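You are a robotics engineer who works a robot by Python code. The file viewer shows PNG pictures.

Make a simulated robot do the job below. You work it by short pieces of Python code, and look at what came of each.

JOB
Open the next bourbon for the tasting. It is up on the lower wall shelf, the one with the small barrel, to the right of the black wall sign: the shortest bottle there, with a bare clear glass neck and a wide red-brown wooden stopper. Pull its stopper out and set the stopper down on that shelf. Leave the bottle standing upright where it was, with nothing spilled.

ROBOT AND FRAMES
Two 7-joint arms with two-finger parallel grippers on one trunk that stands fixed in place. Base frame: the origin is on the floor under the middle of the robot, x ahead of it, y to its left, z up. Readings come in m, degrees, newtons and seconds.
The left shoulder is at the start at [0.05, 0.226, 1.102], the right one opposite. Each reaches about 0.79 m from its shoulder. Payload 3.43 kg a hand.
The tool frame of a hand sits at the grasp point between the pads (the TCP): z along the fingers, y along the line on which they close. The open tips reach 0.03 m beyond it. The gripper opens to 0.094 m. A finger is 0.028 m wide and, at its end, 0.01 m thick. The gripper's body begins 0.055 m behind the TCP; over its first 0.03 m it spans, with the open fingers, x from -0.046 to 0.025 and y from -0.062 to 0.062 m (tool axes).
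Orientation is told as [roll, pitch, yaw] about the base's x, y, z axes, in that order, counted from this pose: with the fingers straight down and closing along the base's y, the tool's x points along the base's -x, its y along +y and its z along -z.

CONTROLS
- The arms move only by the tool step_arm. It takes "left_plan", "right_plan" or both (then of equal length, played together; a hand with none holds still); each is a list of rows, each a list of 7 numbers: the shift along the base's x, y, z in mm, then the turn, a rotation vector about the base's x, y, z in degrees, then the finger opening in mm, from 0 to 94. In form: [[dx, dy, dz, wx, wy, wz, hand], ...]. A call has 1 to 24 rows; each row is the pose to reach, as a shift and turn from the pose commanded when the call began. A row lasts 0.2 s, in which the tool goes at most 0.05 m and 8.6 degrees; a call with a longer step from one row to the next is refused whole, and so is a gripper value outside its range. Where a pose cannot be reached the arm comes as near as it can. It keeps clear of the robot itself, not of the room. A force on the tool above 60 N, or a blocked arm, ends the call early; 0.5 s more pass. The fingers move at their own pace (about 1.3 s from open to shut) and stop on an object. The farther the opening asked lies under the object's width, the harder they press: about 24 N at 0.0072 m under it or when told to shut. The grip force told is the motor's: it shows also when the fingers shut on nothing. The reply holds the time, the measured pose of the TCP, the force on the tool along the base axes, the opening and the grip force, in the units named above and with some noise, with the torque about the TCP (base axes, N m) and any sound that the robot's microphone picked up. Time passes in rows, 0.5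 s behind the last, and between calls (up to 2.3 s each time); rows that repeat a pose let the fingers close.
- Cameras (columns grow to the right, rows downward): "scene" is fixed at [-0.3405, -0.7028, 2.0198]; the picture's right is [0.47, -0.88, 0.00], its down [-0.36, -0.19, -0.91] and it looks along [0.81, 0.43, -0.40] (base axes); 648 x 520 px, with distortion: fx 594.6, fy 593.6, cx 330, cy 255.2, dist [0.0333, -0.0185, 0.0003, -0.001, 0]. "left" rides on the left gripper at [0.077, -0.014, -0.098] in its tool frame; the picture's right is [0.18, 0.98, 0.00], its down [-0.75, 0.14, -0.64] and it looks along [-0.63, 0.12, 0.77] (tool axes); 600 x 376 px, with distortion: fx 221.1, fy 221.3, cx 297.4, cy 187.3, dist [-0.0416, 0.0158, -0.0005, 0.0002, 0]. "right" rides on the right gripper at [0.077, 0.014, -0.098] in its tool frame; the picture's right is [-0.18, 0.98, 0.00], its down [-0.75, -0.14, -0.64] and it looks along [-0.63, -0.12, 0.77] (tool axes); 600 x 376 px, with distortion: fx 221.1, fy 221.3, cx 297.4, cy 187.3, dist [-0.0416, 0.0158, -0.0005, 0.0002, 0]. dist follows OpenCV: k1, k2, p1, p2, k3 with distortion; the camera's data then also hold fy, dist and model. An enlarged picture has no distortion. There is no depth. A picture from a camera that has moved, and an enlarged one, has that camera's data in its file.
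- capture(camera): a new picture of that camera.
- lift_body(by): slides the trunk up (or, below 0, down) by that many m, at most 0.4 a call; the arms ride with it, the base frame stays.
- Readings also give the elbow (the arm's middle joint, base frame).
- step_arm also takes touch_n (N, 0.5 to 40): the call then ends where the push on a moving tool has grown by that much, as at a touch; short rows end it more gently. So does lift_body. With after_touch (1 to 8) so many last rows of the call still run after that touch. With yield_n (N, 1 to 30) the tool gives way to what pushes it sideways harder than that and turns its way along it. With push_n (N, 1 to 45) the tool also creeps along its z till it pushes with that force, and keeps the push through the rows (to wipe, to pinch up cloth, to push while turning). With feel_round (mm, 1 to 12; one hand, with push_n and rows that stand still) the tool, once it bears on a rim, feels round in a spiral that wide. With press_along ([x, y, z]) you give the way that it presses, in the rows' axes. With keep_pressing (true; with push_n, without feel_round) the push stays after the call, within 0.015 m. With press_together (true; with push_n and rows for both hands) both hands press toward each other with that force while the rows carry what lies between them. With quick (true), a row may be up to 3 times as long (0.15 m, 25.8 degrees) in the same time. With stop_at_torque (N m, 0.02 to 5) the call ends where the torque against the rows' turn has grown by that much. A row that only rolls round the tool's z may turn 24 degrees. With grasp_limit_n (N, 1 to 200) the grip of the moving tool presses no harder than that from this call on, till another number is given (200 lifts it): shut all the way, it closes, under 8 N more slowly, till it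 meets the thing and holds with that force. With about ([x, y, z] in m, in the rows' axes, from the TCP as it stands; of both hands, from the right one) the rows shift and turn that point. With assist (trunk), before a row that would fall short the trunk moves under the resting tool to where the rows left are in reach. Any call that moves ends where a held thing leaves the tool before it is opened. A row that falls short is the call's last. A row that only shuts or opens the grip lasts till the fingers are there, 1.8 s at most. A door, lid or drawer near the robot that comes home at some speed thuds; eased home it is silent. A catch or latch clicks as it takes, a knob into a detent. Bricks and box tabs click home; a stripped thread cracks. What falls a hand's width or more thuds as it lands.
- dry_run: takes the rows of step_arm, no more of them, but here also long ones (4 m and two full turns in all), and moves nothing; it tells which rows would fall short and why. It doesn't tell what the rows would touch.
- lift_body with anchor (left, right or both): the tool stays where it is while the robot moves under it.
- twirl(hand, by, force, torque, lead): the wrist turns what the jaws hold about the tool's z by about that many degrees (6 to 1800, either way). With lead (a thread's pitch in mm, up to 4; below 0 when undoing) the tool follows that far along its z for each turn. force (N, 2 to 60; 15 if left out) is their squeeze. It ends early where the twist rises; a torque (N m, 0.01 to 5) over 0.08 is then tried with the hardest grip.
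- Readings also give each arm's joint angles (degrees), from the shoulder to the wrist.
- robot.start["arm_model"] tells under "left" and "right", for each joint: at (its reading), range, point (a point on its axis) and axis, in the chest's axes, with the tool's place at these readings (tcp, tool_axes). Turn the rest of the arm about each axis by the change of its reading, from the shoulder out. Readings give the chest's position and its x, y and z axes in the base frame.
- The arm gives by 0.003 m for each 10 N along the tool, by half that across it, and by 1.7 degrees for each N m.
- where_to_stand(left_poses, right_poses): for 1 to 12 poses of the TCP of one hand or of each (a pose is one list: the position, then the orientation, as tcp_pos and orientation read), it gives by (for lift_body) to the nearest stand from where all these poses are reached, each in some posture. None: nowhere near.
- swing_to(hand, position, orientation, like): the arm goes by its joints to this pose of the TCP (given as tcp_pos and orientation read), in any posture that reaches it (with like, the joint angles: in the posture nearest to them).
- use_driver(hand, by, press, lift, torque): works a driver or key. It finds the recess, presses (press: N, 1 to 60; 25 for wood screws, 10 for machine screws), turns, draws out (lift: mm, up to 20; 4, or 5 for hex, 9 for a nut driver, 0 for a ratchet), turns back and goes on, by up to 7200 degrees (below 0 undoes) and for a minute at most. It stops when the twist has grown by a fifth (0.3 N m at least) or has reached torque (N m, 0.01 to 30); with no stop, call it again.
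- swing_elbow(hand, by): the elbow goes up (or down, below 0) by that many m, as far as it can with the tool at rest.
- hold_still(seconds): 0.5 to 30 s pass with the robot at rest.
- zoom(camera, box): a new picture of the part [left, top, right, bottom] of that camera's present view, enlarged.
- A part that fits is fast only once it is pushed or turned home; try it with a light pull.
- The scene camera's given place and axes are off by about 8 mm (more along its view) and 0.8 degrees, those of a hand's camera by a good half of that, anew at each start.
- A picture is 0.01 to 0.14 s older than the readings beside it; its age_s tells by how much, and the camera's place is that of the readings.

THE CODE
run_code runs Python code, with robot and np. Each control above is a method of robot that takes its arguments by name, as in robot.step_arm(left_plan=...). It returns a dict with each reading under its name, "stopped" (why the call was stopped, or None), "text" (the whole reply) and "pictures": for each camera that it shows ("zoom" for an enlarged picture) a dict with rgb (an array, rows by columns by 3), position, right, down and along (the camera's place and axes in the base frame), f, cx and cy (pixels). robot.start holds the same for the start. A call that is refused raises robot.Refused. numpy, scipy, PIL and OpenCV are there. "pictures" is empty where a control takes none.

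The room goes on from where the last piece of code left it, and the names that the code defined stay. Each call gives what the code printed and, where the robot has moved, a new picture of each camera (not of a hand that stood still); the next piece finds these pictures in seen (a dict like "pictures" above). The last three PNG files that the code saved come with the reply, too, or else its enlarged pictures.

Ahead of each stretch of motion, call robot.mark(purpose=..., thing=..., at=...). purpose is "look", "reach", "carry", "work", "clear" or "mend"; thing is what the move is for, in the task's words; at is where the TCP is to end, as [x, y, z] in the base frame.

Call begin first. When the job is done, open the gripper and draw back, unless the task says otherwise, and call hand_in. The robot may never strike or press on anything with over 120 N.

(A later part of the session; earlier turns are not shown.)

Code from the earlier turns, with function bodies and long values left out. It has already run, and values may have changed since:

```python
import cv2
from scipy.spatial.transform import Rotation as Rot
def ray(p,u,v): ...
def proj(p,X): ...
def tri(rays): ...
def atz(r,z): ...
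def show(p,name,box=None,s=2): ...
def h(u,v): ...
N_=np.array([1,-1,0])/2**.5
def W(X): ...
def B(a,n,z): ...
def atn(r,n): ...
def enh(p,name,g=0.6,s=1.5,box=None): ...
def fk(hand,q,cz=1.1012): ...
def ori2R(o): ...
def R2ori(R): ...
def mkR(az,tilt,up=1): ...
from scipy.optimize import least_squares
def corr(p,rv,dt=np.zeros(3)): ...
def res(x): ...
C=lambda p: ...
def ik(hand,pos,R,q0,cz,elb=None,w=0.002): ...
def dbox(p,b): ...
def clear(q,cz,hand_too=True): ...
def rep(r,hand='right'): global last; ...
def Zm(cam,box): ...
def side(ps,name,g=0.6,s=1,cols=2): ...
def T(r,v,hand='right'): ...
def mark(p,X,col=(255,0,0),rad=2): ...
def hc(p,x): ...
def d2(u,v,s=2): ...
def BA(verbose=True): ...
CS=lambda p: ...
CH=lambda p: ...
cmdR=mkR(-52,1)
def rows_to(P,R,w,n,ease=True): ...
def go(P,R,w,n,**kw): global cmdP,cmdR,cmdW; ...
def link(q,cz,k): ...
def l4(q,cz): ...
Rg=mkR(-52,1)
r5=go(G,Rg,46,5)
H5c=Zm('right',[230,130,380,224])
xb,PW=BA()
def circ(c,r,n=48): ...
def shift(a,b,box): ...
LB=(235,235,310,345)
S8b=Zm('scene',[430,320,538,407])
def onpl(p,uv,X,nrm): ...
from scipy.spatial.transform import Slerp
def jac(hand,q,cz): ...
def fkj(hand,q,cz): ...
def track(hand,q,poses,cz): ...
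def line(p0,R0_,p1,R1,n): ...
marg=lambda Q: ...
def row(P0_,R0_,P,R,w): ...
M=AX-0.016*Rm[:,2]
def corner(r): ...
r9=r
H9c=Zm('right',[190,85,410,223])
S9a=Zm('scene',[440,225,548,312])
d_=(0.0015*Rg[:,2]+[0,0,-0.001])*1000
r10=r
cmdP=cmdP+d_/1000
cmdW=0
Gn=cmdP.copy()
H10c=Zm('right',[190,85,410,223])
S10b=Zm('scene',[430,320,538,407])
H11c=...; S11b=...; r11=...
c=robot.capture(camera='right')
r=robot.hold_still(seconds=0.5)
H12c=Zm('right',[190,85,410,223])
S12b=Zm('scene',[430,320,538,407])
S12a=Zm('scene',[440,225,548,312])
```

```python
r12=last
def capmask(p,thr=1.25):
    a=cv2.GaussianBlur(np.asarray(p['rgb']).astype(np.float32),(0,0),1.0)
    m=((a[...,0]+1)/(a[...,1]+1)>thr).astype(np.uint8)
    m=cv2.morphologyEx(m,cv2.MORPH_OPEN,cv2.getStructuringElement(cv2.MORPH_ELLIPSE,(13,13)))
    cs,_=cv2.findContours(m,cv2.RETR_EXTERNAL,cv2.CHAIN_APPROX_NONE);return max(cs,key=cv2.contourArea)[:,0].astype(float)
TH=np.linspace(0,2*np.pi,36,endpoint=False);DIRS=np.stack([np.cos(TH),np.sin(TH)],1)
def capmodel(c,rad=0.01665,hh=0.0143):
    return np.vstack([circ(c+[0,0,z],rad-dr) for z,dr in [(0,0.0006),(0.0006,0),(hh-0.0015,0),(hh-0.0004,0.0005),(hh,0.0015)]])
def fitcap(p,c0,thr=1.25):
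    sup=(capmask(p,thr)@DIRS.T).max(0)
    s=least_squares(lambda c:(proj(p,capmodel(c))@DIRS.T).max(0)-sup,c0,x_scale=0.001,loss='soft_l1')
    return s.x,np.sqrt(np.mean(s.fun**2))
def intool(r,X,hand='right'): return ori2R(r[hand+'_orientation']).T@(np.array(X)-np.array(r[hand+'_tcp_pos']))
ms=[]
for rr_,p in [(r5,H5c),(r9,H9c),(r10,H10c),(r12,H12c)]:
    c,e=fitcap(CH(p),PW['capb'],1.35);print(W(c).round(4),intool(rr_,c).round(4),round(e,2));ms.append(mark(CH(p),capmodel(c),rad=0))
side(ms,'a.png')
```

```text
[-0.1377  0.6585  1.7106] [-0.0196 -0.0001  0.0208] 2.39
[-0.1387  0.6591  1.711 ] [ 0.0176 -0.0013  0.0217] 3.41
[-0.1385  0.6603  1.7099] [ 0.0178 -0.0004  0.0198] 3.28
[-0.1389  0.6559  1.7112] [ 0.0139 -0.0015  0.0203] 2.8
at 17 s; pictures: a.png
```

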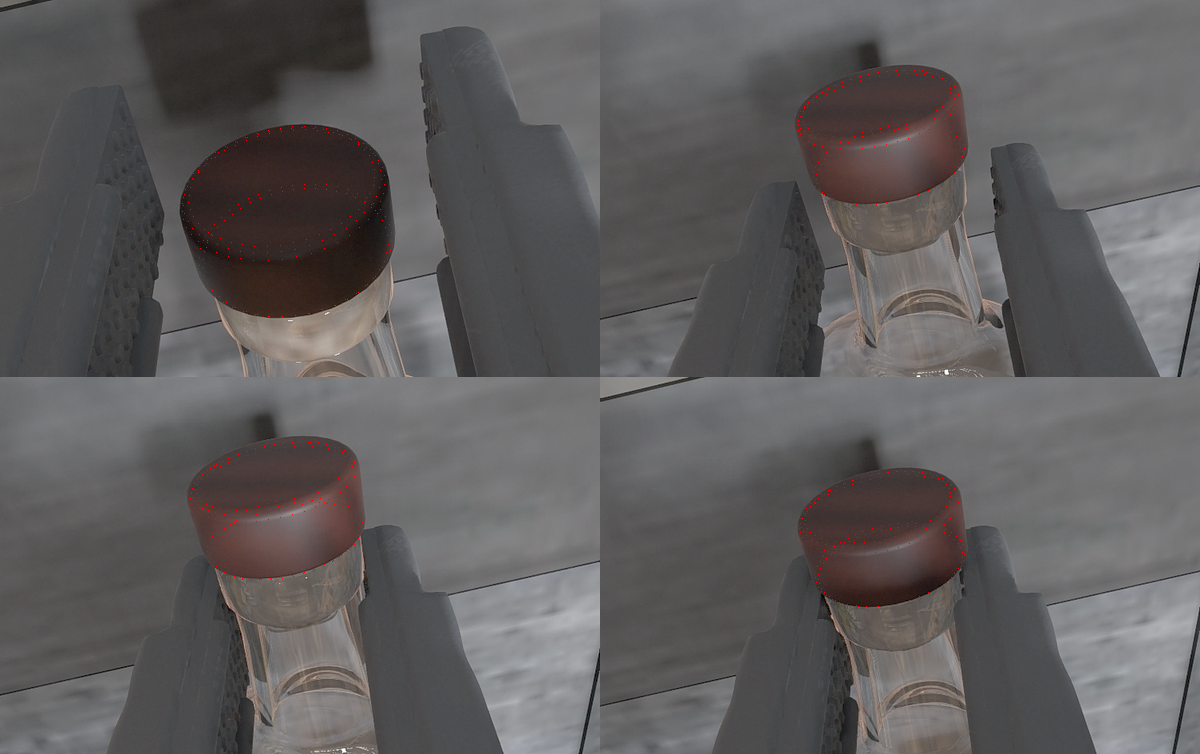

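```python
Gn2=Gn+[0,0,-0.002]-0.0005*N_
robot.mark(purpose='mend',thing='glass neck of the bourbon bottle: grip it anew',at=list(map(float,Gn2)))
d_=[float(v) for v in (Gn2-cmdP)*1000]
r=robot.step_arm(right_plan=[[0,0,0,0,0,0,42],d_+[0,0,0,42],d_+[0,0,0,42],d_+[0,0,0,0],d_+[0,0,0,0]],grasp_limit_n=200);rep(r);r13=r;cmdP=Gn2.copy();cmdW=0
H13c=Zm('right',[190,85,410,223]);S13b=Zm('scene',[430,320,538,407]);LB2=(220,235,295,345);print(shift(S12b,S13b,LB2))
if 0.028<r['right_grip_width']<0.034 and r['right_grasp_force']>20:
    robot.mark(purpose='carry',thing='bourbon bottle: to where the left hand reaches its stopper',at=list(map(float,M)))
    r=robot.step_arm(right_plan=[[0,0,z,0,0,0,0] for z in (2,5,8,8,8)]);rep(r);r14=r;cmdP=cmdP+[0,0,0.008];print(r.get('right_mean force'))
    H14c=Zm('right',[190,85,410,223]);S14b=Zm('scene',[430,320,538,407]);print(shift(S13b,S14b,LB2),shift(H13c,H14c,(200,60,360,190)))
    side([H13c,H14c],'a.png');side([S13b,S14b],'b.png')
```

```text
t 19.2 stopped None | tcpW [-0.139   0.6394  1.6898] az -52.0 tilt 1.1 roll -0.1
  F [0.0, -1.3, 1.2] M [0.03, 0.0, 0.01] w 0.0301 g 23.8
  q [161.1, 36.1, -93.2, 37.8, -141.3, 79.7, 17.7] elbW [-0.178  0.367  1.419] chest [-0.0009, 0.0012, 1.1748] (np.float64(0.003), 'shelf')
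(0, 1, 0.94)
t 21.0 stopped None | tcpW [-0.1372  0.6382  1.6981] az -52.2 tilt 1.3 roll -0.0
  F [-0.6, 0.0, -5.9] M [0.03, 0.08, 0.0] w 0.0301 g 24.1
  q [161.3, 32.7, -92.9, 31.5, -140.9, 77.9, 15.5] elbW [-0.168  0.363  1.425] chest [-0.0007, 0.0009, 1.1748] (np.float64(0.011), 'shelf')
[-0.15, -0.07, -5.69]
(0, -31, 0.94) (0, 0, 1.0)
at 21 s; pictures: scene, a.png, b.png
```

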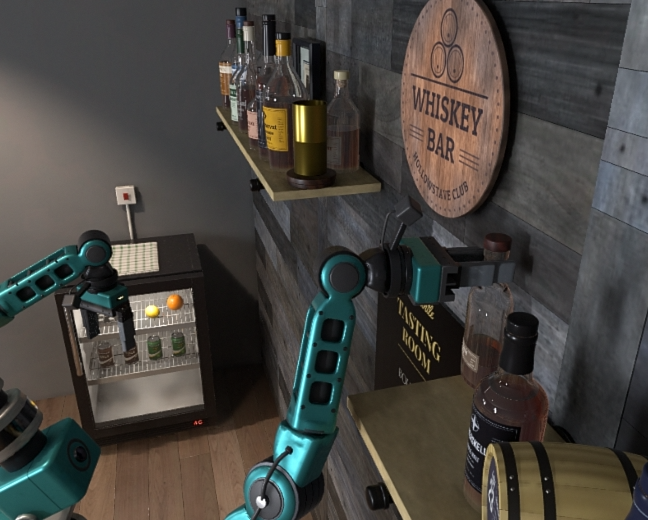

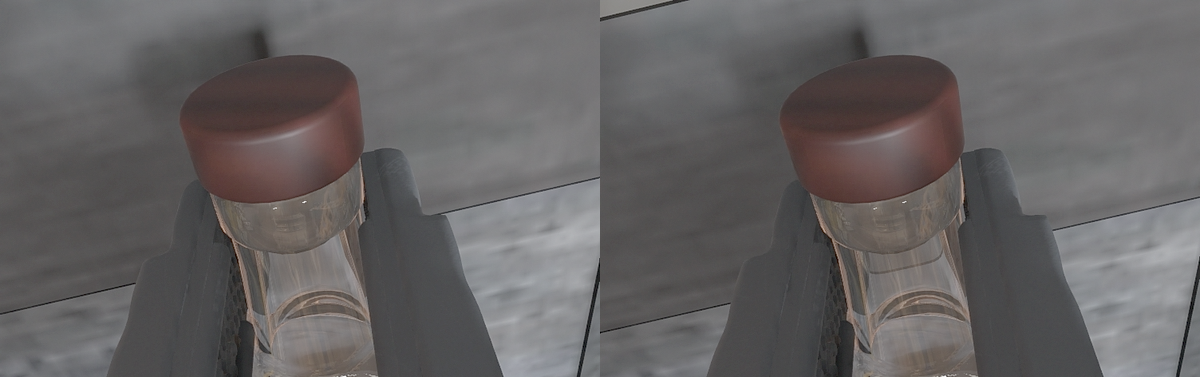

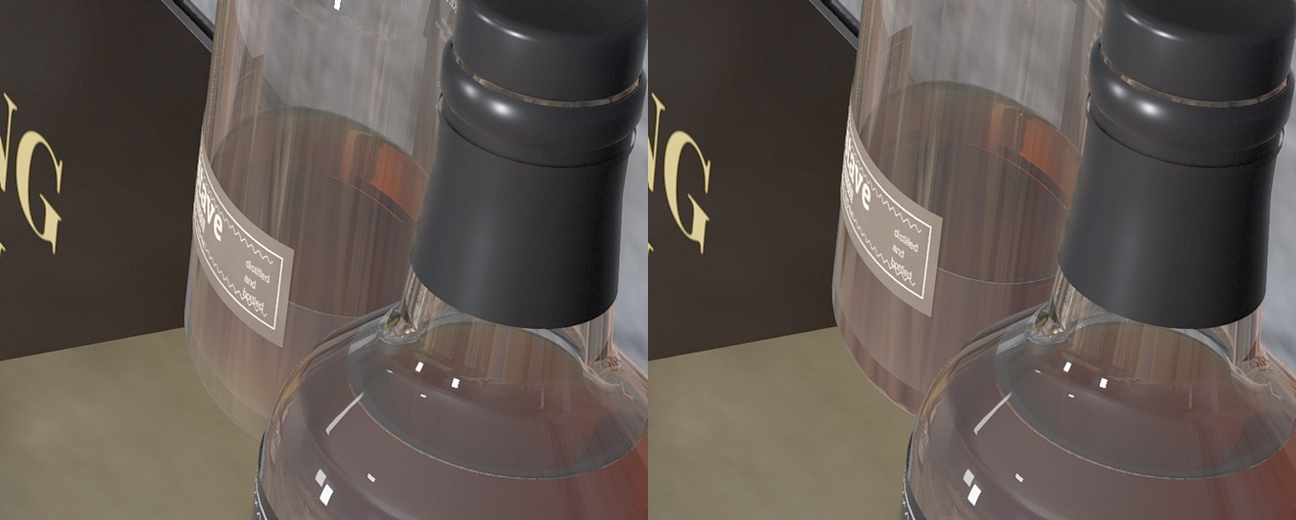

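```python
cz=r14['chest position'][2]
def ease(s,k=0.6): return (1-k)*s+k*s*s*(3-2*s)
def bez(Ps,s):
    Ps=[np.array(p,float) for p in Ps]
    while len(Ps)>1: Ps=[a+(b-a)*s for a,b in zip(Ps,Ps[1:])]
    return Ps[0]
capT=np.array([0.0245,0,0.0135])   # cap underside centre in right tool frame
Rm=mkR(24,1);M=np.array([0.38,-0.14,1.53])-0.0135*Rm[:,2];capM=M+Rm@capT
RL=mkR(-82,0,-1);L=capM+[0,0,0.0155]-0.016*RL[:,2];Lp=L-0.075*RL[:,2]
lP=np.array(r14['left_tcp_pos']);lR=ori2R([0,0,0]);lW=94
n=20
ctrl=[cmdP,B(-0.03,0.57,1.712),B(0.13,0.48,1.66),M]
rposes=[(bez(ctrl,ease(i/n,0.85)),mkR(-52+76*ease(i/n,0.85)**1.15,1)) for i in range(1,n+1)]
sl=Slerp([0,1],Rot.from_matrix([lR,RL]))
lposes=[(bez([lP,Lp-0.12*RL[:,2]-[0,0,0.03],Lp],ease(i/n)),sl(ease(i/n)).as_matrix()) for i in range(1,n+1)]
QR=track('right',r14['right_joint angles'],rposes,cz);QL=track('left',r14['left_joint angles'],lposes,cz)
for i in range(0,n,2): print(W(rposes[i][0]+0.0135*rposes[i][1][:,2]).round(3),QR[i].round(0),clear(QR[i],cz,False)[0],QL[i].round(0))
rp=[row(cmdP,cmdR,p,R,0) for p,R in rposes];lp=[row(lP,lR,p,R,94-40*(i+1)/n) for i,(p,R) in enumerate(lposes)]
print(np.linalg.norm(np.diff(np.array(rp)[:,:3],axis=0),axis=1).max(),np.linalg.norm(np.diff(np.array(lp)[:,3:6],axis=0),axis=1).max())
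print(robot.dry_run(right_plan=rp,left_plan=lp)['text'])
```

```text
[-0.134  0.649  1.698] [ 161.   33.  -93.   33. -141.   78.   16.] 0.011 [ 156.   33. -118.   74.  139. -114.   38.]
[-0.113  0.637  1.7  ] [ 161.   33.  -91.   36. -139.   81.   17.] 0.016 [ 157.   32. -114.   72.  140. -111.   36.]
[-0.078  0.615  1.699] [ 161.   34.  -89.   42. -135.   83.   19.] 0.021 [ 158.   31. -110.   70.  142. -106.   33.]
[-0.032  0.586  1.693] [ 160.   35.  -85.   50. -130.   86.   22.] 0.025 [ 158.   30. -105.   69.  143.  -99.   29.]
[0.02  0.551 1.678] [ 158.   36.  -81.   60. -124.   88.   26.] 0.026 [ 158.   30. -100.   69.  144.  -90.   25.]
[0.071 0.51  1.655] [ 154.   39.  -77.   70. -118.   87.   32.] 0.024 [156.  31. -96.  70. 145. -78.  20.]
[0.113 0.468 1.624] [ 150.   41.  -73.   81. -112.   84.   38.] 0.025 [152.  31. -91.  72. 145. -66.  13.]
[0.144 0.428 1.59 ] [ 146.   44.  -70.   92. -107.   80.   43.] 0.032 [147.  30. -86.  74. 146. -55.   5.]
[0.161 0.395 1.558] [ 142.   47.  -67.  100. -103.   76.   47.] 0.044 [141.  29. -81.  75. 147. -47.  -4.]
[0.168 0.373 1.535] [ 139.   49.  -66.  106. -101.   72.   49.] 0.054 [136.  27. -76.  75. 148. -42. -12.]
33.35154634075284 7.489773030272255
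every row is in reach
at 21 s; pictures: scene
```

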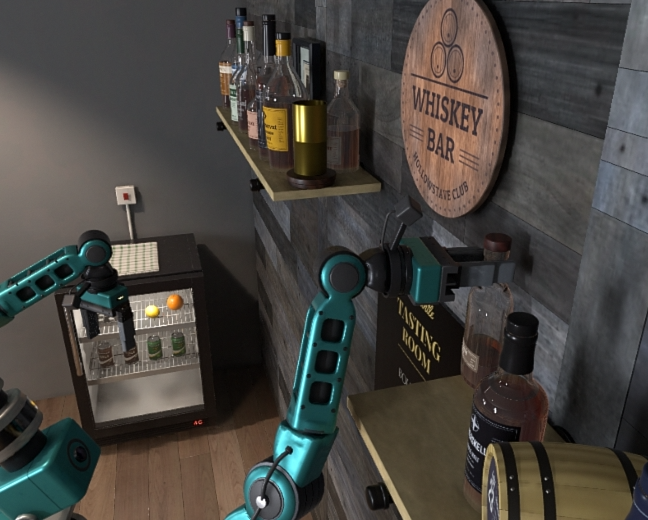

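```python
robot.mark(purpose='carry',thing='bourbon bottle: to where the left hand reaches its stopper',at=list(map(float,M)))
r=robot.step_arm(right_plan=rp,left_plan=lp);rep(r);rep(r,'left');r15=r
cmdP,cmdR=M.copy(),Rm;lP,lR,lW=Lp.copy(),RL,54
H15c=Zm('right',[190,85,410,223]);print(shift(H13c,H15c,(200,60,360,190)))
```

```text
t 25.6 stopped None | tcpW [0.1582 0.3631 1.5307] az 23.7 tilt 1.3 roll 0.3
  F [-0.3, -0.2, -5.7] M [-0.04, 0.08, 0.03] w 0.0302 g 23.7
  q [138.4, 48.9, -64.8, 107.0, -100.9, 72.2, 48.9] elbW [-0.182  0.441  1.341] chest [-0.0006, 0.0011, 1.1748] (np.float64(0.056), 'shelf')
t 25.6 stopped None | tcpW [0.2245 0.2945 1.5707] az -82.0 tilt -0.1 roll 0.0
  F [-0.1, -0.2, 0.6] M [0.01, -0.02, -0.01] w 0.0531 g 0.1
  q [128.8, 23.8, -65.0, 74.9, 136.5, -44.1, -8.9] elbW [ 0.424 -0.047  1.359] chest [-0.0006, 0.0011, 1.1748] (np.float64(0.056), 'shelf')
(-25, 73, 0.49)
at 26 s; pictures: scene, right, left, 111_zoom.png
```

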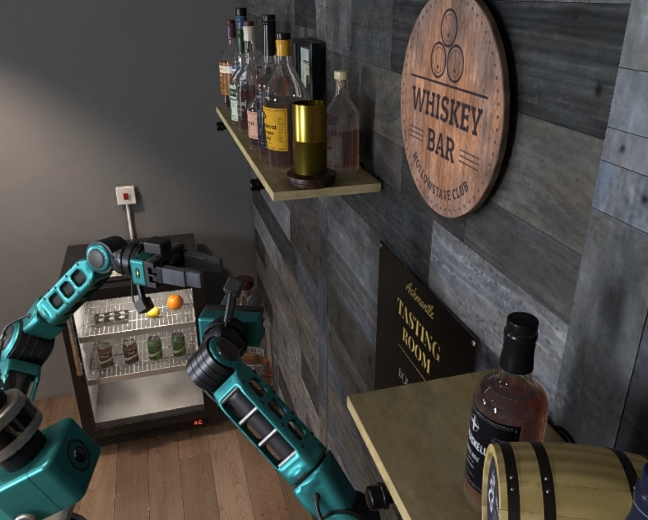

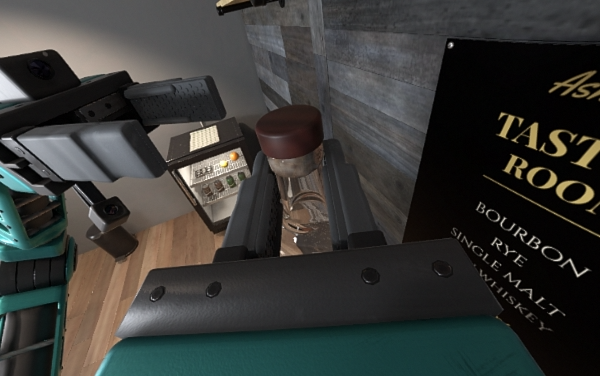

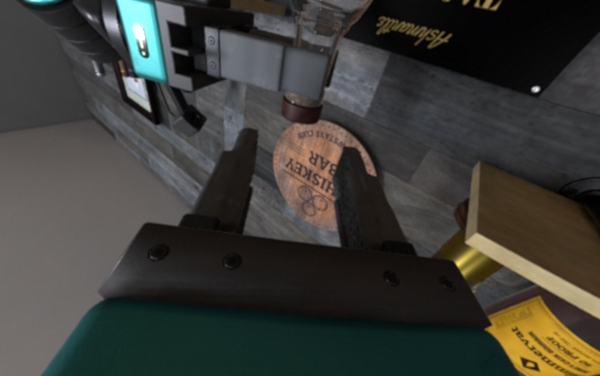

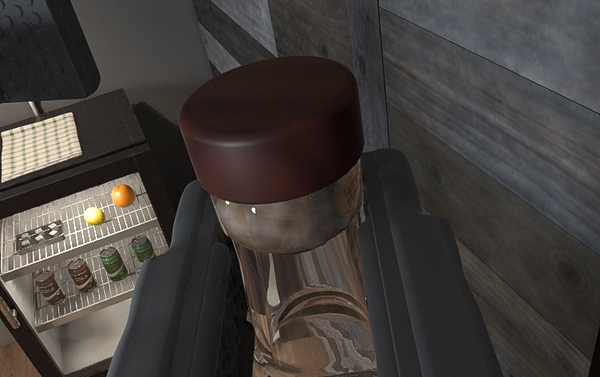

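```python
def fingers(r,hand):
    w_=r[hand+'_grip_width']/2
    return T(r,[[sx*0.0135,sy*w_,zz] for sx in(1,-1) for sy in (1,-1) for zz in np.linspace(-0.0017,0.0283,4)],hand)
capNow=T(r15,capT)[0]
Ha=Zm('right',[110,50,350,200]);La=Zm('left',[200,20,440,170])
pts=np.vstack([fingers(r15,'left'),fingers(r15,'right')])
enh(mark(mark(CH(Ha),pts,rad=1),capmodel(capNow),col=(0,255,0),rad=0),'a.png',s=2)
enh(mark(mark(La,pts,rad=1),capmodel(capNow),col=(0,255,0),rad=0),'b.png',s=2)
print(intool(r15,capNow,'left'))
```

```text
[0.01596255 0.00178472 0.09074567]
at 26 s; pictures: a.png, b.png
```

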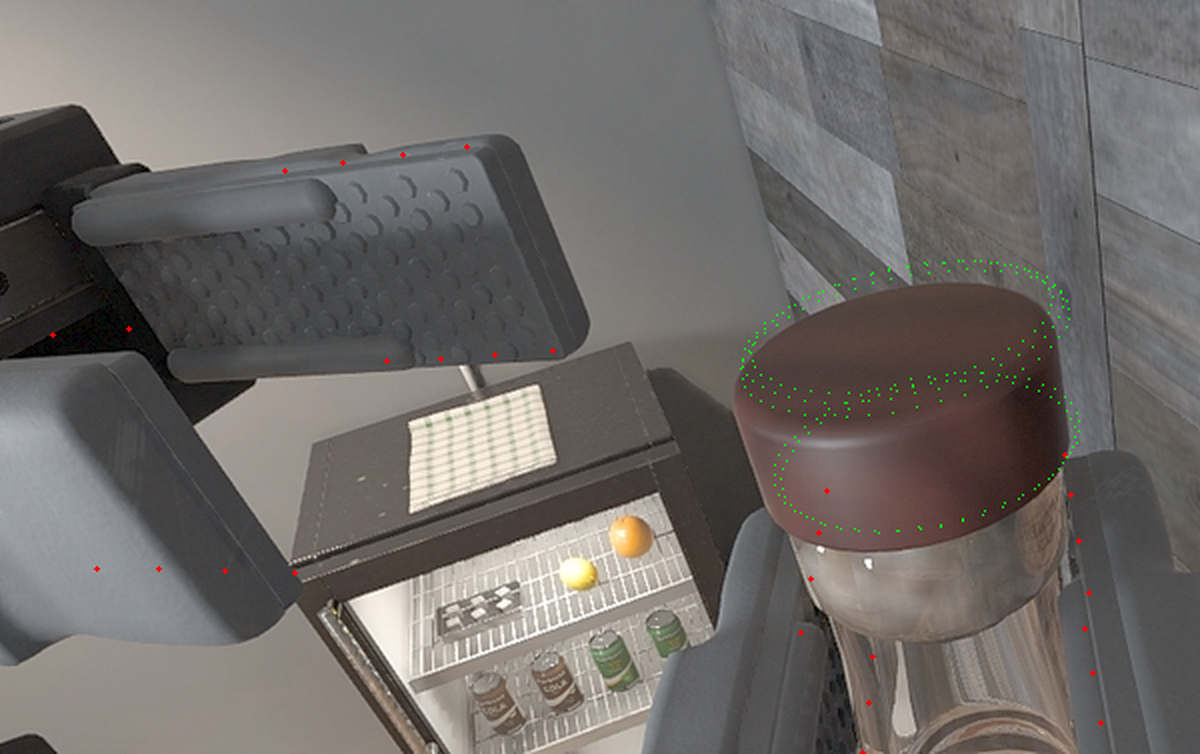

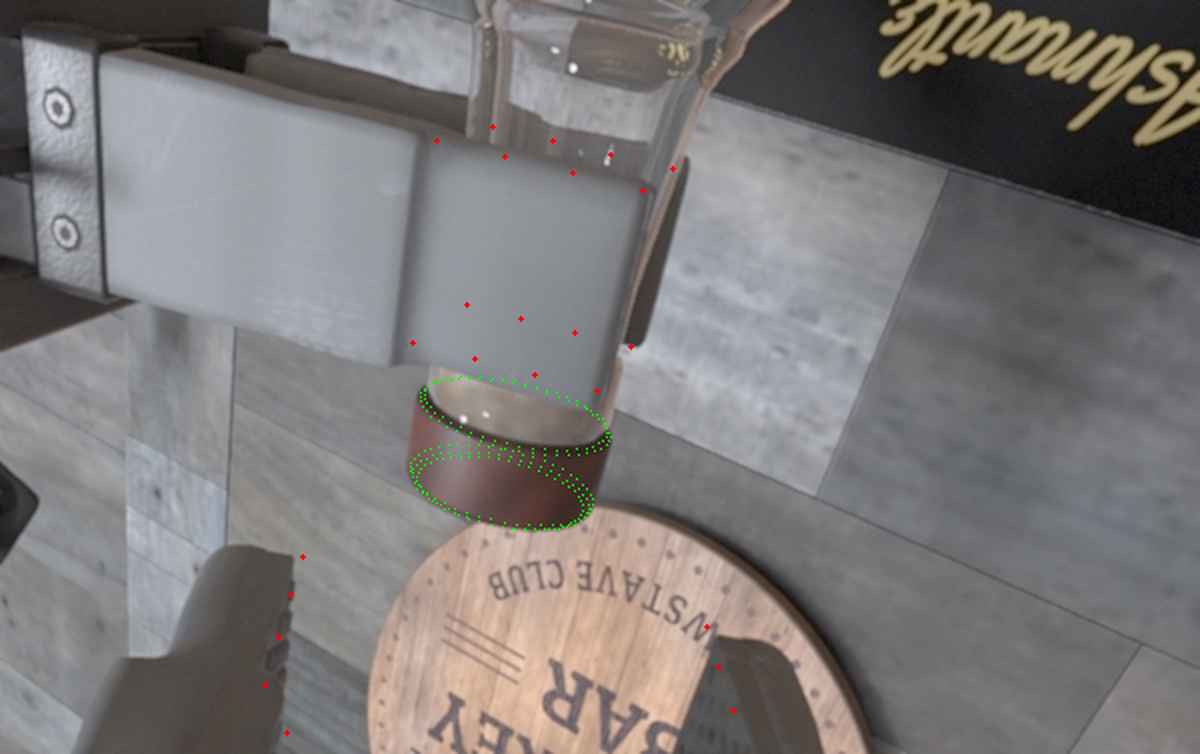

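```python
def goL(P,R,w_,n,extra=(),**kw):
    global lP,lR,lW
    sl=Slerp([0,1],Rot.from_matrix([lR,R]))
    rows=[row(lP,lR,lP+(P-lP)*ease(i/n,0.5),sl(ease(i/n,0.5)).as_matrix(),lW+(w_-lW)*i/n) for i in range(1,n+1)]
    rows+=[rows[-1][:6]+[e] for e in extra]
    r=robot.step_arm(left_plan=rows,**kw);lP,lR,lW=np.array(P),R,rows[-1][6];rep(r,'left');rep(r);return r
L=L+0.0013*RL[:,1]
robot.mark(purpose='reach',thing='wooden stopper of the bourbon bottle',at=list(map(float,L)))
r16=goL(L,RL,44,5)
Ha=Zm('right',[170,50,390,188]);La=Zm('left',[200,90,400,215])
capNow=T(r16,capT-[0.002,0,0])[0];print(intool(r16,capNow,'left'))
pts=fingers(r16,'left')
enh(mark(mark(CH(Ha),pts,rad=1),capmodel(capNow),col=(0,255,0),rad=0),'a.png',s=2)
enh(mark(mark(La,pts,rad=1),capmodel(capNow),col=(0,255,0),rad=0),'b.png',s=2)
```

```text
t 27.3 stopped None | tcpW [0.1815 0.3562 1.5699] az -82.1 tilt 0.0 roll -0.1
  F [-0.8, -0.3, 0.3] M [-0.02, 0.0, 0.0] w 0.0433 g 0.0
  q [129.9, 12.1, -67.4, 66.0, 134.6, -40.5, -9.9] elbW [0.388 0.003 1.376] chest [-0.0005, 0.0011, 1.1751] (np.float64(0.056), 'shelf')
t 27.3 stopped None | tcpW [0.1581 0.3633 1.5304] az 23.9 tilt 1.0 roll -0.2
  F [-0.2, 0.3, -5.1] M [-0.03, 0.07, 0.0] w 0.0302 g 24.3
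  q [138.3, 49.1, -64.7, 107.3, -101.2, 72.0, 49.7] elbW [-0.183  0.445  1.337] chest [-0.0005, 0.0011, 1.1751] (np.float64(0.056), 'shelf')
[ 0.01722201 -0.00096575  0.01608508]
at 27 s; pictures: scene, right, left, a.png, b.png
```

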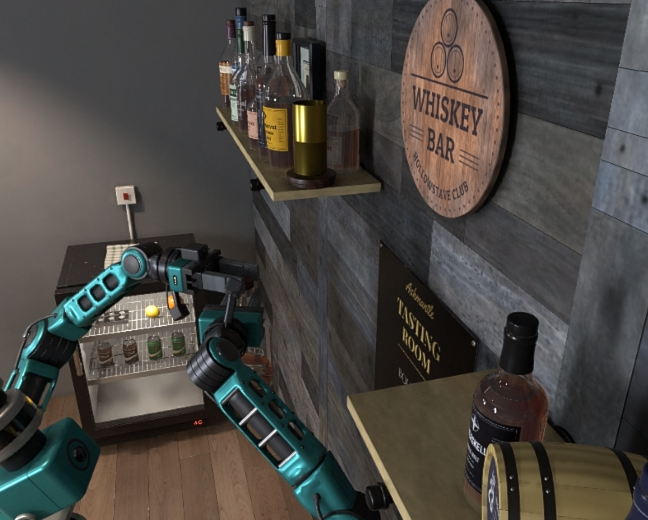

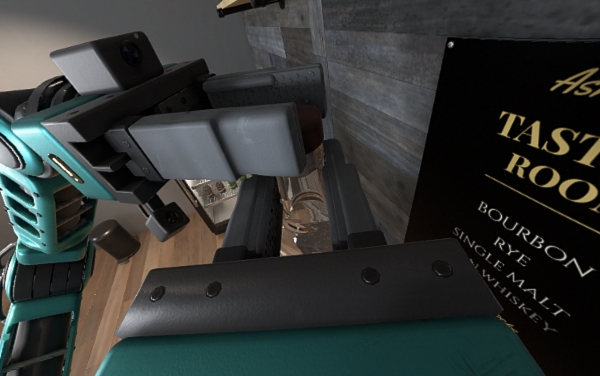

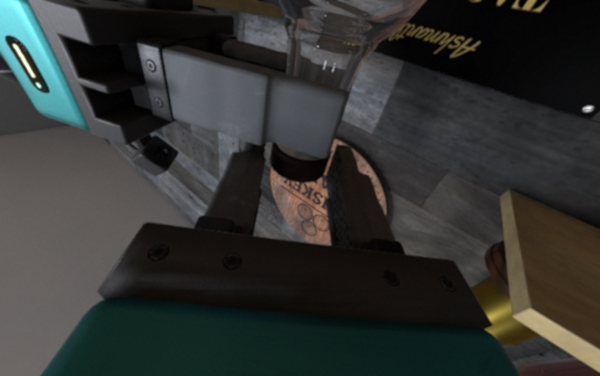

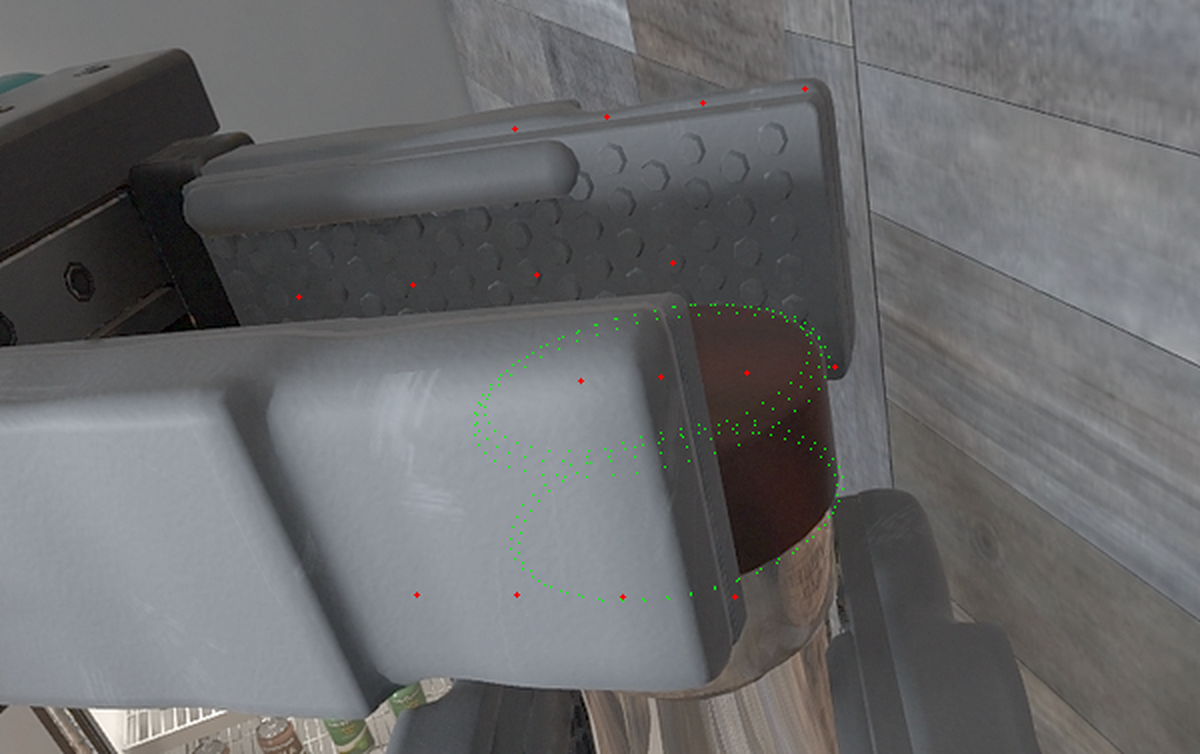

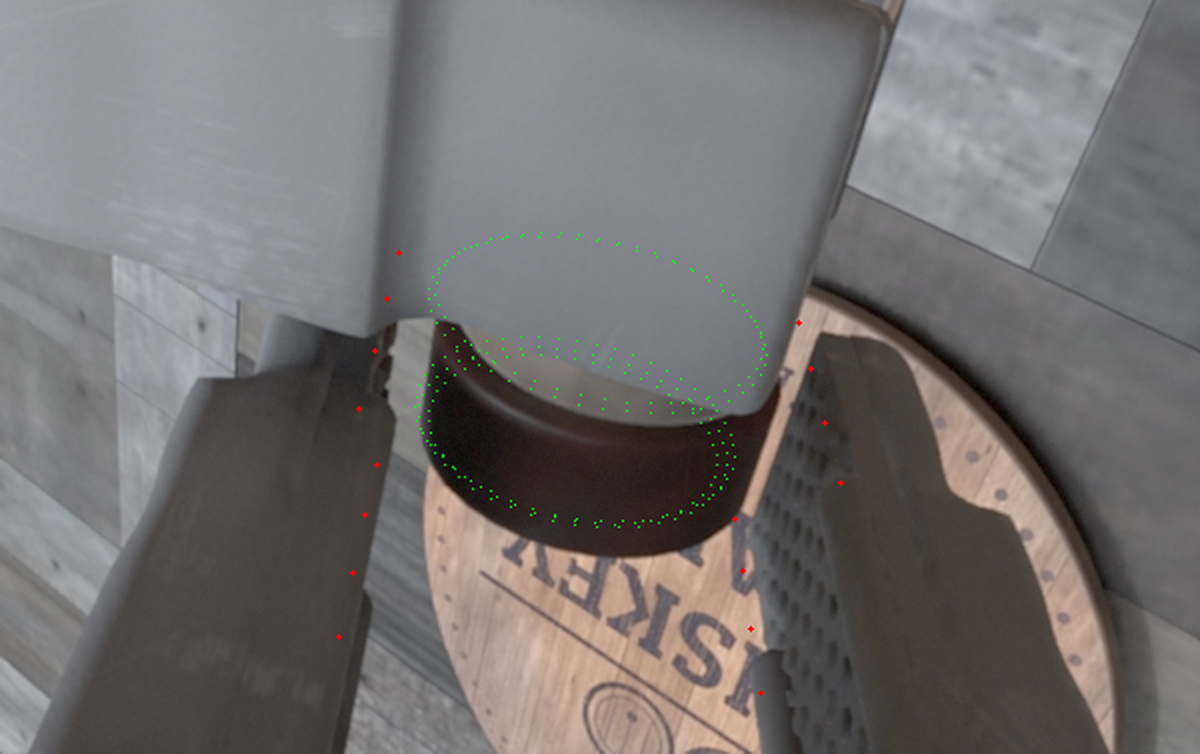

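```python
robot.mark(purpose='work',thing='wooden stopper: pull it out of the bottle',at=list(map(float,L+[0,0,0.036])))
r=robot.step_arm(left_plan=[[0,0,0,0,0,0,0]]*2);rep(r,'left');rep(r);lW=0;r17=r
L17=Zm('left',[200,90,400,215])
if 0.029<r['left_grip_width']<0.035 and r['left_grasp_force']>20 and r['right_grasp_force']>20:
    r=robot.step_arm(left_plan=[[0,0,z,0,0,0,0] for z in (1.5,4,7,10,13,16,20,24,28,32,35,36)]);lP=lP+[0,0,0.036];rep(r,'left');rep(r);r18=r;print(r['text'][-350:])
    H18=Zm('right',[170,20,410,190]);L18=Zm('left',[200,90,400,215]);H18c=Zm('right',[190,85,410,223])
    enh(H18,'a.png',s=2);side([L17,L18,H15c,H18c],'b.png')
```

```text
t 28.1 stopped None | tcpW [0.1812 0.3558 1.5703] az -82.0 tilt 0.0 roll -0.1
  F [-0.5, -0.8, -0.2] M [-0.02, -0.02, 0.01] w 0.0323 g 24.4
  q [130.0, 12.1, -67.3, 66.0, 134.6, -40.5, -9.8] elbW [0.388 0.003 1.376] chest [-0.0006, 0.0012, 1.1751] (np.float64(0.056), 'shelf')
t 28.1 stopped None | tcpW [0.1583 0.3631 1.5303] az 23.8 tilt 1.1 roll -0.2
  F [-0.7, 0.0, -6.2] M [-0.04, 0.09, 0.0] w 0.0302 g 24.4
  q [138.3, 49.0, -64.7, 107.3, -101.2, 72.0, 49.7] elbW [-0.183  0.445  1.337] chest [-0.0006, 0.0012, 1.1751] (np.float64(0.056), 'shelf')
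t 30.3 stopped stopped in row 10 (left hand): the held thing left the tool; the commanded pose is now the measured one | tcpW [0.1816 0.3543 1.6027] az -82.2 tilt -0.3 roll -0.2
  F [0.1, 0.0, -0.1] M [-0.02, 0.02, -0.01] w 0.0 g 19.1
  q [132.8, 7.8, -64.7, 55.9, 135.1, -46.0, -11.8] elbW [0.365 0.011 1.388] chest [-0.0005, 0.0011, 1.1751] (np.float64(0.056), 'shelf')
t 30.3 stopped stopped in row 10 (left hand): the held thing left the tool; the commanded pose is now the measured one | tcpW [0.1592 0.3639 1.5293] az 23.8 tilt 1.0 roll -0.2
  F [0.5, -0.3, -5.8] M [-0.06, 0.07, 0.0] w 0.0302 g 24.2
  q [138.2, 49.1, -64.7, 107.4, -101.3, 72.0, 49.7] elbW [-0.183  0.445  1.337] chest [-0.0005, 0.0011, 1.1751] (np.float64(0.056), 'shelf')
-0.4438, 1.3367]
left joints allow a turn about the tool's z of: [170.0, -190.0]
trunk travel left (down, up): [-0.202, 0.064]
chest position: [-0.0005, 0.0011, 1.1751]
chest axes: [[1.0, 0.0, -0.0004], [0.0, 1.0, 0.0003], [0.0004, -0.0003, 1.0]]
stopped in row 10 (left hand): the held thing left the tool; the commanded pose is now the measured one
at 30 s; pictures: scene, left, a.png, b.png
```

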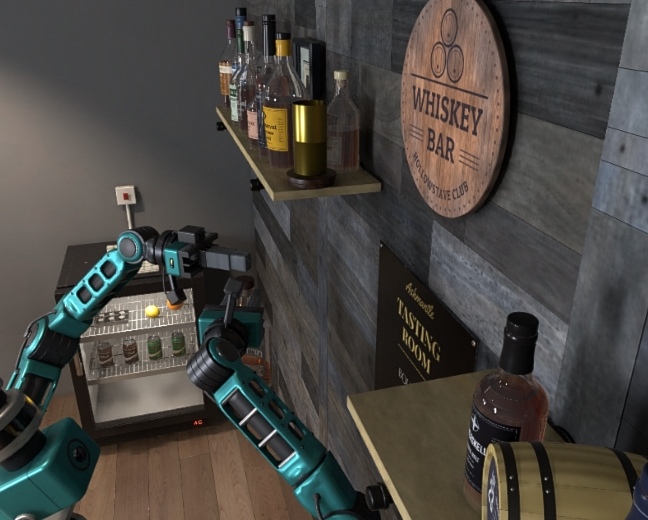

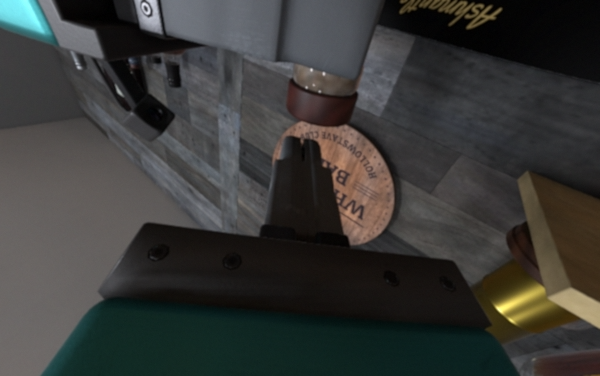

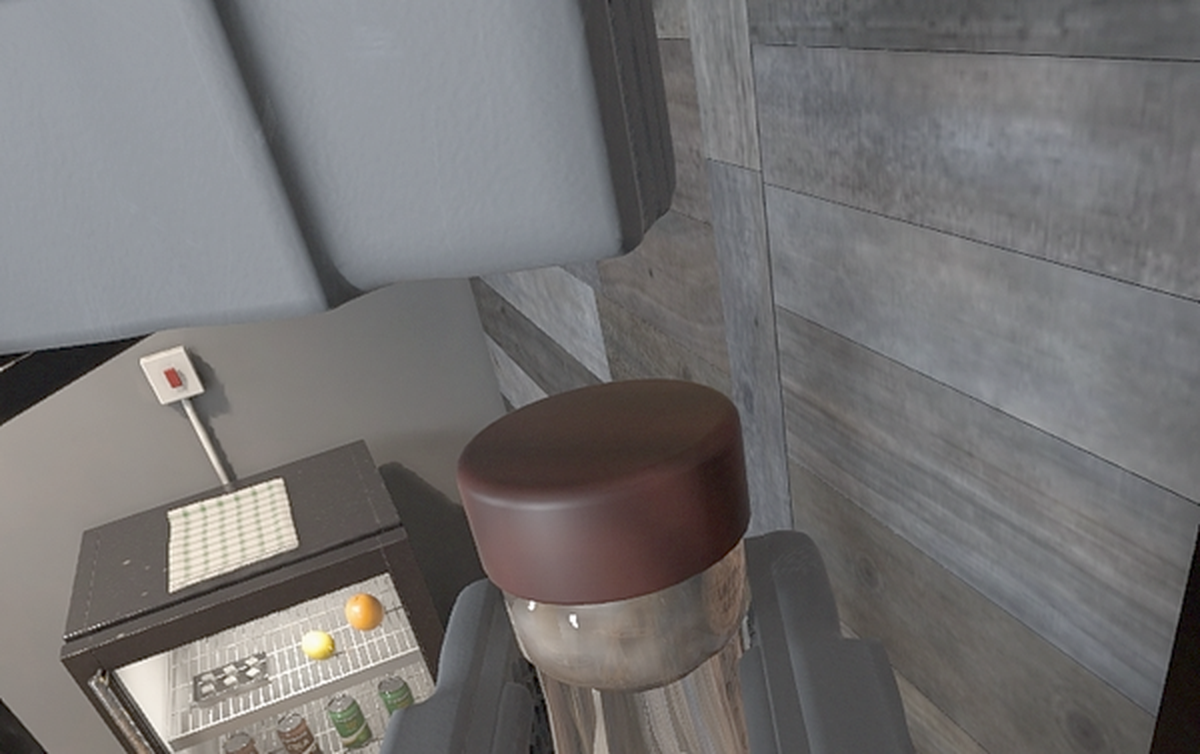

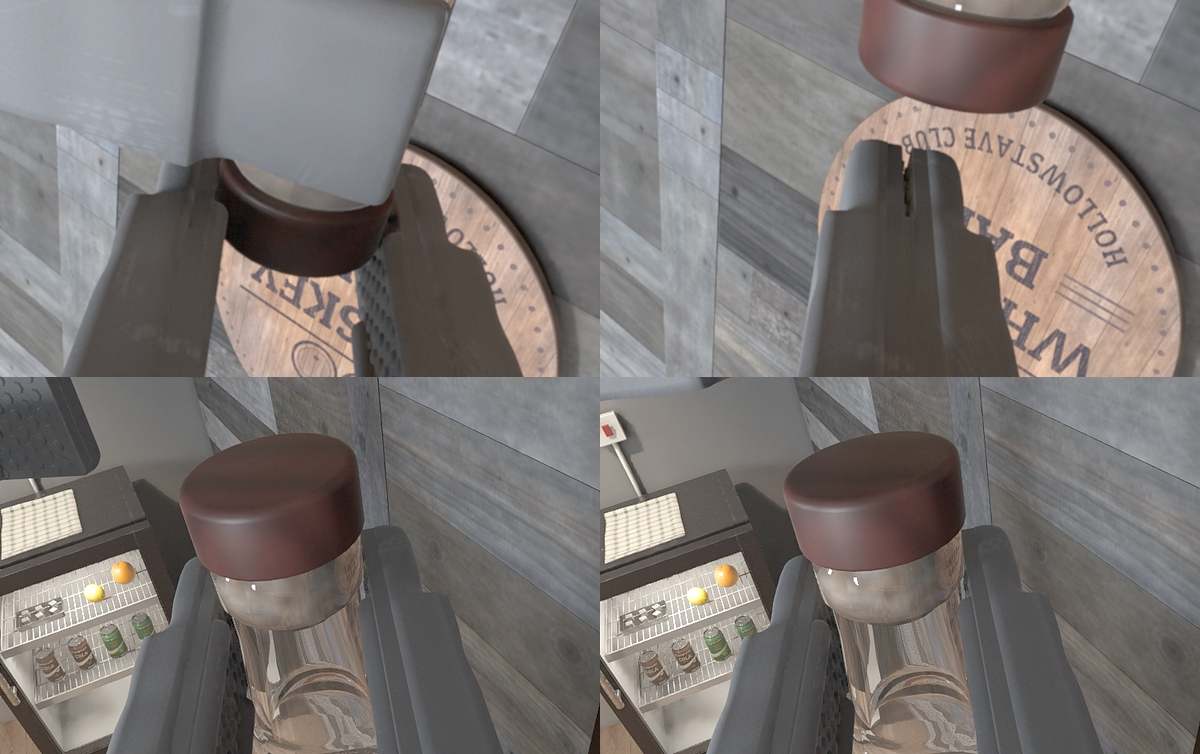

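```python
La=Zm('left',[255,125,355,188]);Lb=Zm('left',[255,50,385,131]);Sa=Zm('scene',[170,220,278,307])
enh(La,'a.png',s=2,g=0.45);enh(Lb,'b.png',s=2);enh(Sa,'c.png',s=1.5)
```

```text
at 30 s; pictures: a.png, b.png, c.png
```

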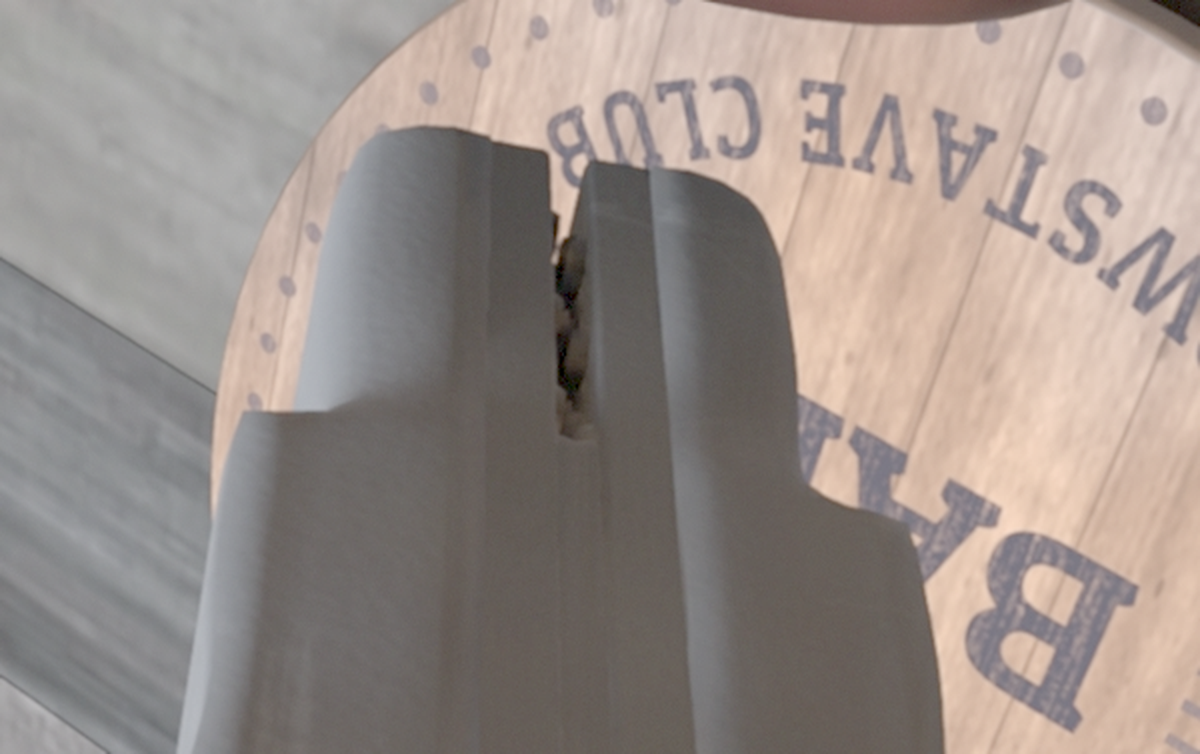

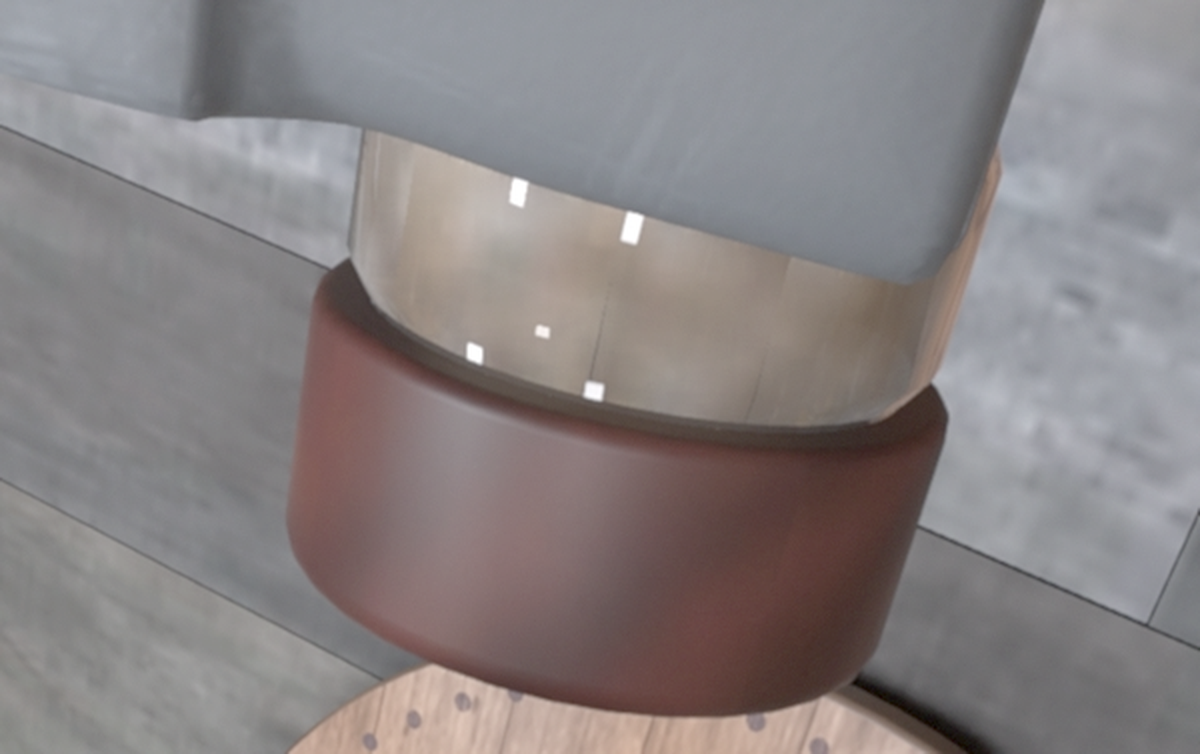

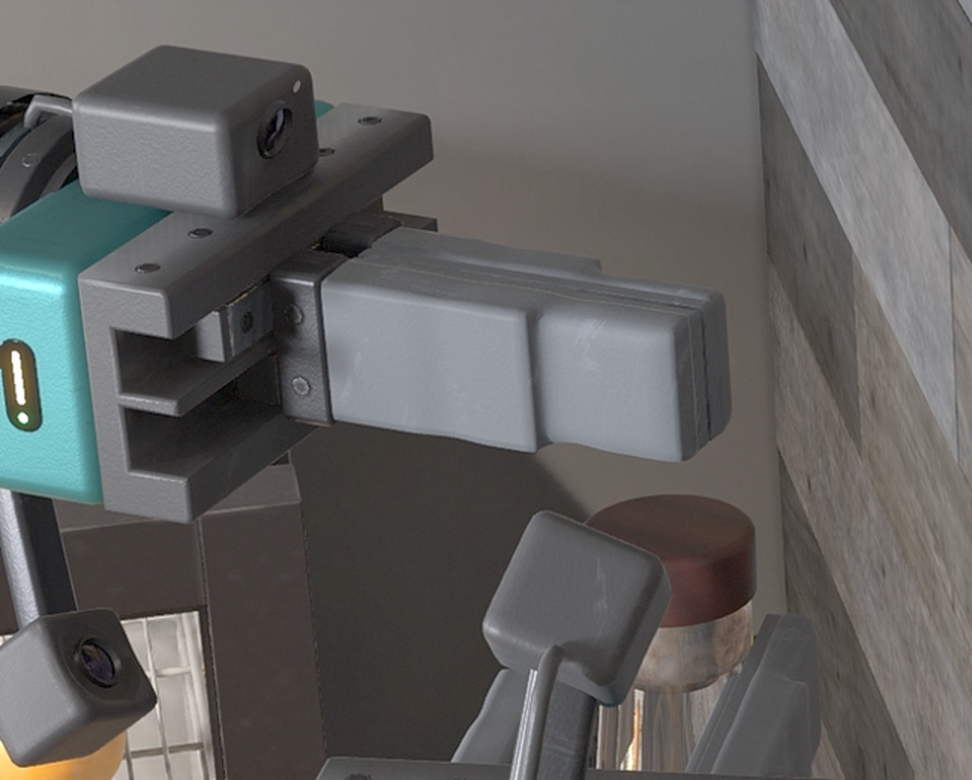

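```python
lP=np.array(r18['left_tcp_pos']);lR=ori2R(r18['left_orientation'])
L2=np.array(r17['left_tcp_pos'])+np.array(r18['right_tcp_pos'])-np.array(r17['right_tcp_pos'])+[0,0,-0.001]+0.001*RL[:,2]
robot.mark(purpose='mend',thing='wooden stopper: grip it again',at=list(map(float,L2)))
rows=[[0,0,0,0,0,0,44]]+[row(lP,lR,lP+(L2-lP)*s,RL,44) for s in (0.3,0.7,1.0,1.0)]+[row(lP,lR,L2,RL,0)]*2
r=robot.step_arm(left_plan=rows);lP,lR,lW=L2.copy(),RL,0;rep(r,'left');rep(r);r19=r
L19=Zm('left',[200,90,400,215]);H19=Zm('right',[190,85,410,223])
if 0.029<r['left_grip_width']<0.035 and r['left_grasp_force']>20 and r['right_grasp_force']>20:
    robot.mark(purpose='work',thing='wooden stopper: pull it out of the bottle',at=list(map(float,L2+[0,0,0.036])))
    r=robot.step_arm(left_plan=[[0,0,z,0,0,0,0] for z in (2,4,6)]);lP=lP+[0,0,0.006];rep(r,'left');rep(r);r20=r
    L20=Zm('left',[200,90,400,215]);H20=Zm('right',[190,85,410,223])
    side([L19,L20,H19,H20],'b.png')
```

```text
t 33.0 stopped None | tcpW [0.1814 0.3581 1.5657] az -82.0 tilt -0.1 roll 0.2
  F [1.2, 0.8, -0.1] M [0.01, -0.04, 0.0] w 0.0327 g 24.0
  q [128.9, 11.8, -66.0, 66.6, 131.9, -40.4, -8.8] elbW [0.389 0.008 1.37 ] chest [-0.0006, 0.0012, 1.1751] (np.float64(0.057), 'shelf')
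t 33.0 stopped None | tcpW [0.1583 0.3632 1.5293] az 23.9 tilt 0.9 roll -0.2
  F [-1.3, 0.0, -5.9] M [-0.01, 0.04, -0.02] w 0.0302 g 23.6
  q [138.2, 49.1, -64.7, 107.5, -101.3, 71.9, 49.8] elbW [-0.186  0.446  1.34 ] chest [-0.0006, 0.0012, 1.1751] (np.float64(0.057), 'shelf')
t 34.0 stopped None | tcpW [0.1801 0.3574 1.57  ] az -82.0 tilt 0.2 roll 0.1
  F [-0.9, -0.3, -9.5] M [0.11, 0.07, 0.01] w 0.0326 g 24.2
  q [129.2, 11.1, -65.6, 65.1, 132.1, -41.6, -9.2] elbW [0.386 0.006 1.374] chest [-0.0006, 0.0012, 1.1751] (np.float64(0.056), 'shelf')
t 34.0 stopped None | tcpW [0.1581 0.3627 1.532 ] az 23.9 tilt 0.4 roll -0.3
  F [0.6, 0.3, 4.3] M [0.02, -0.06, 0.0] w 0.0302 g 24.2
  q [138.3, 49.0, -64.7, 107.1, -101.6, 71.7, 49.8] elbW [-0.182  0.445  1.338] chest [-0.0006, 0.0012, 1.1751] (np.float64(0.056), 'shelf')
at 34 s; pictures: scene, right, left, b.png
```

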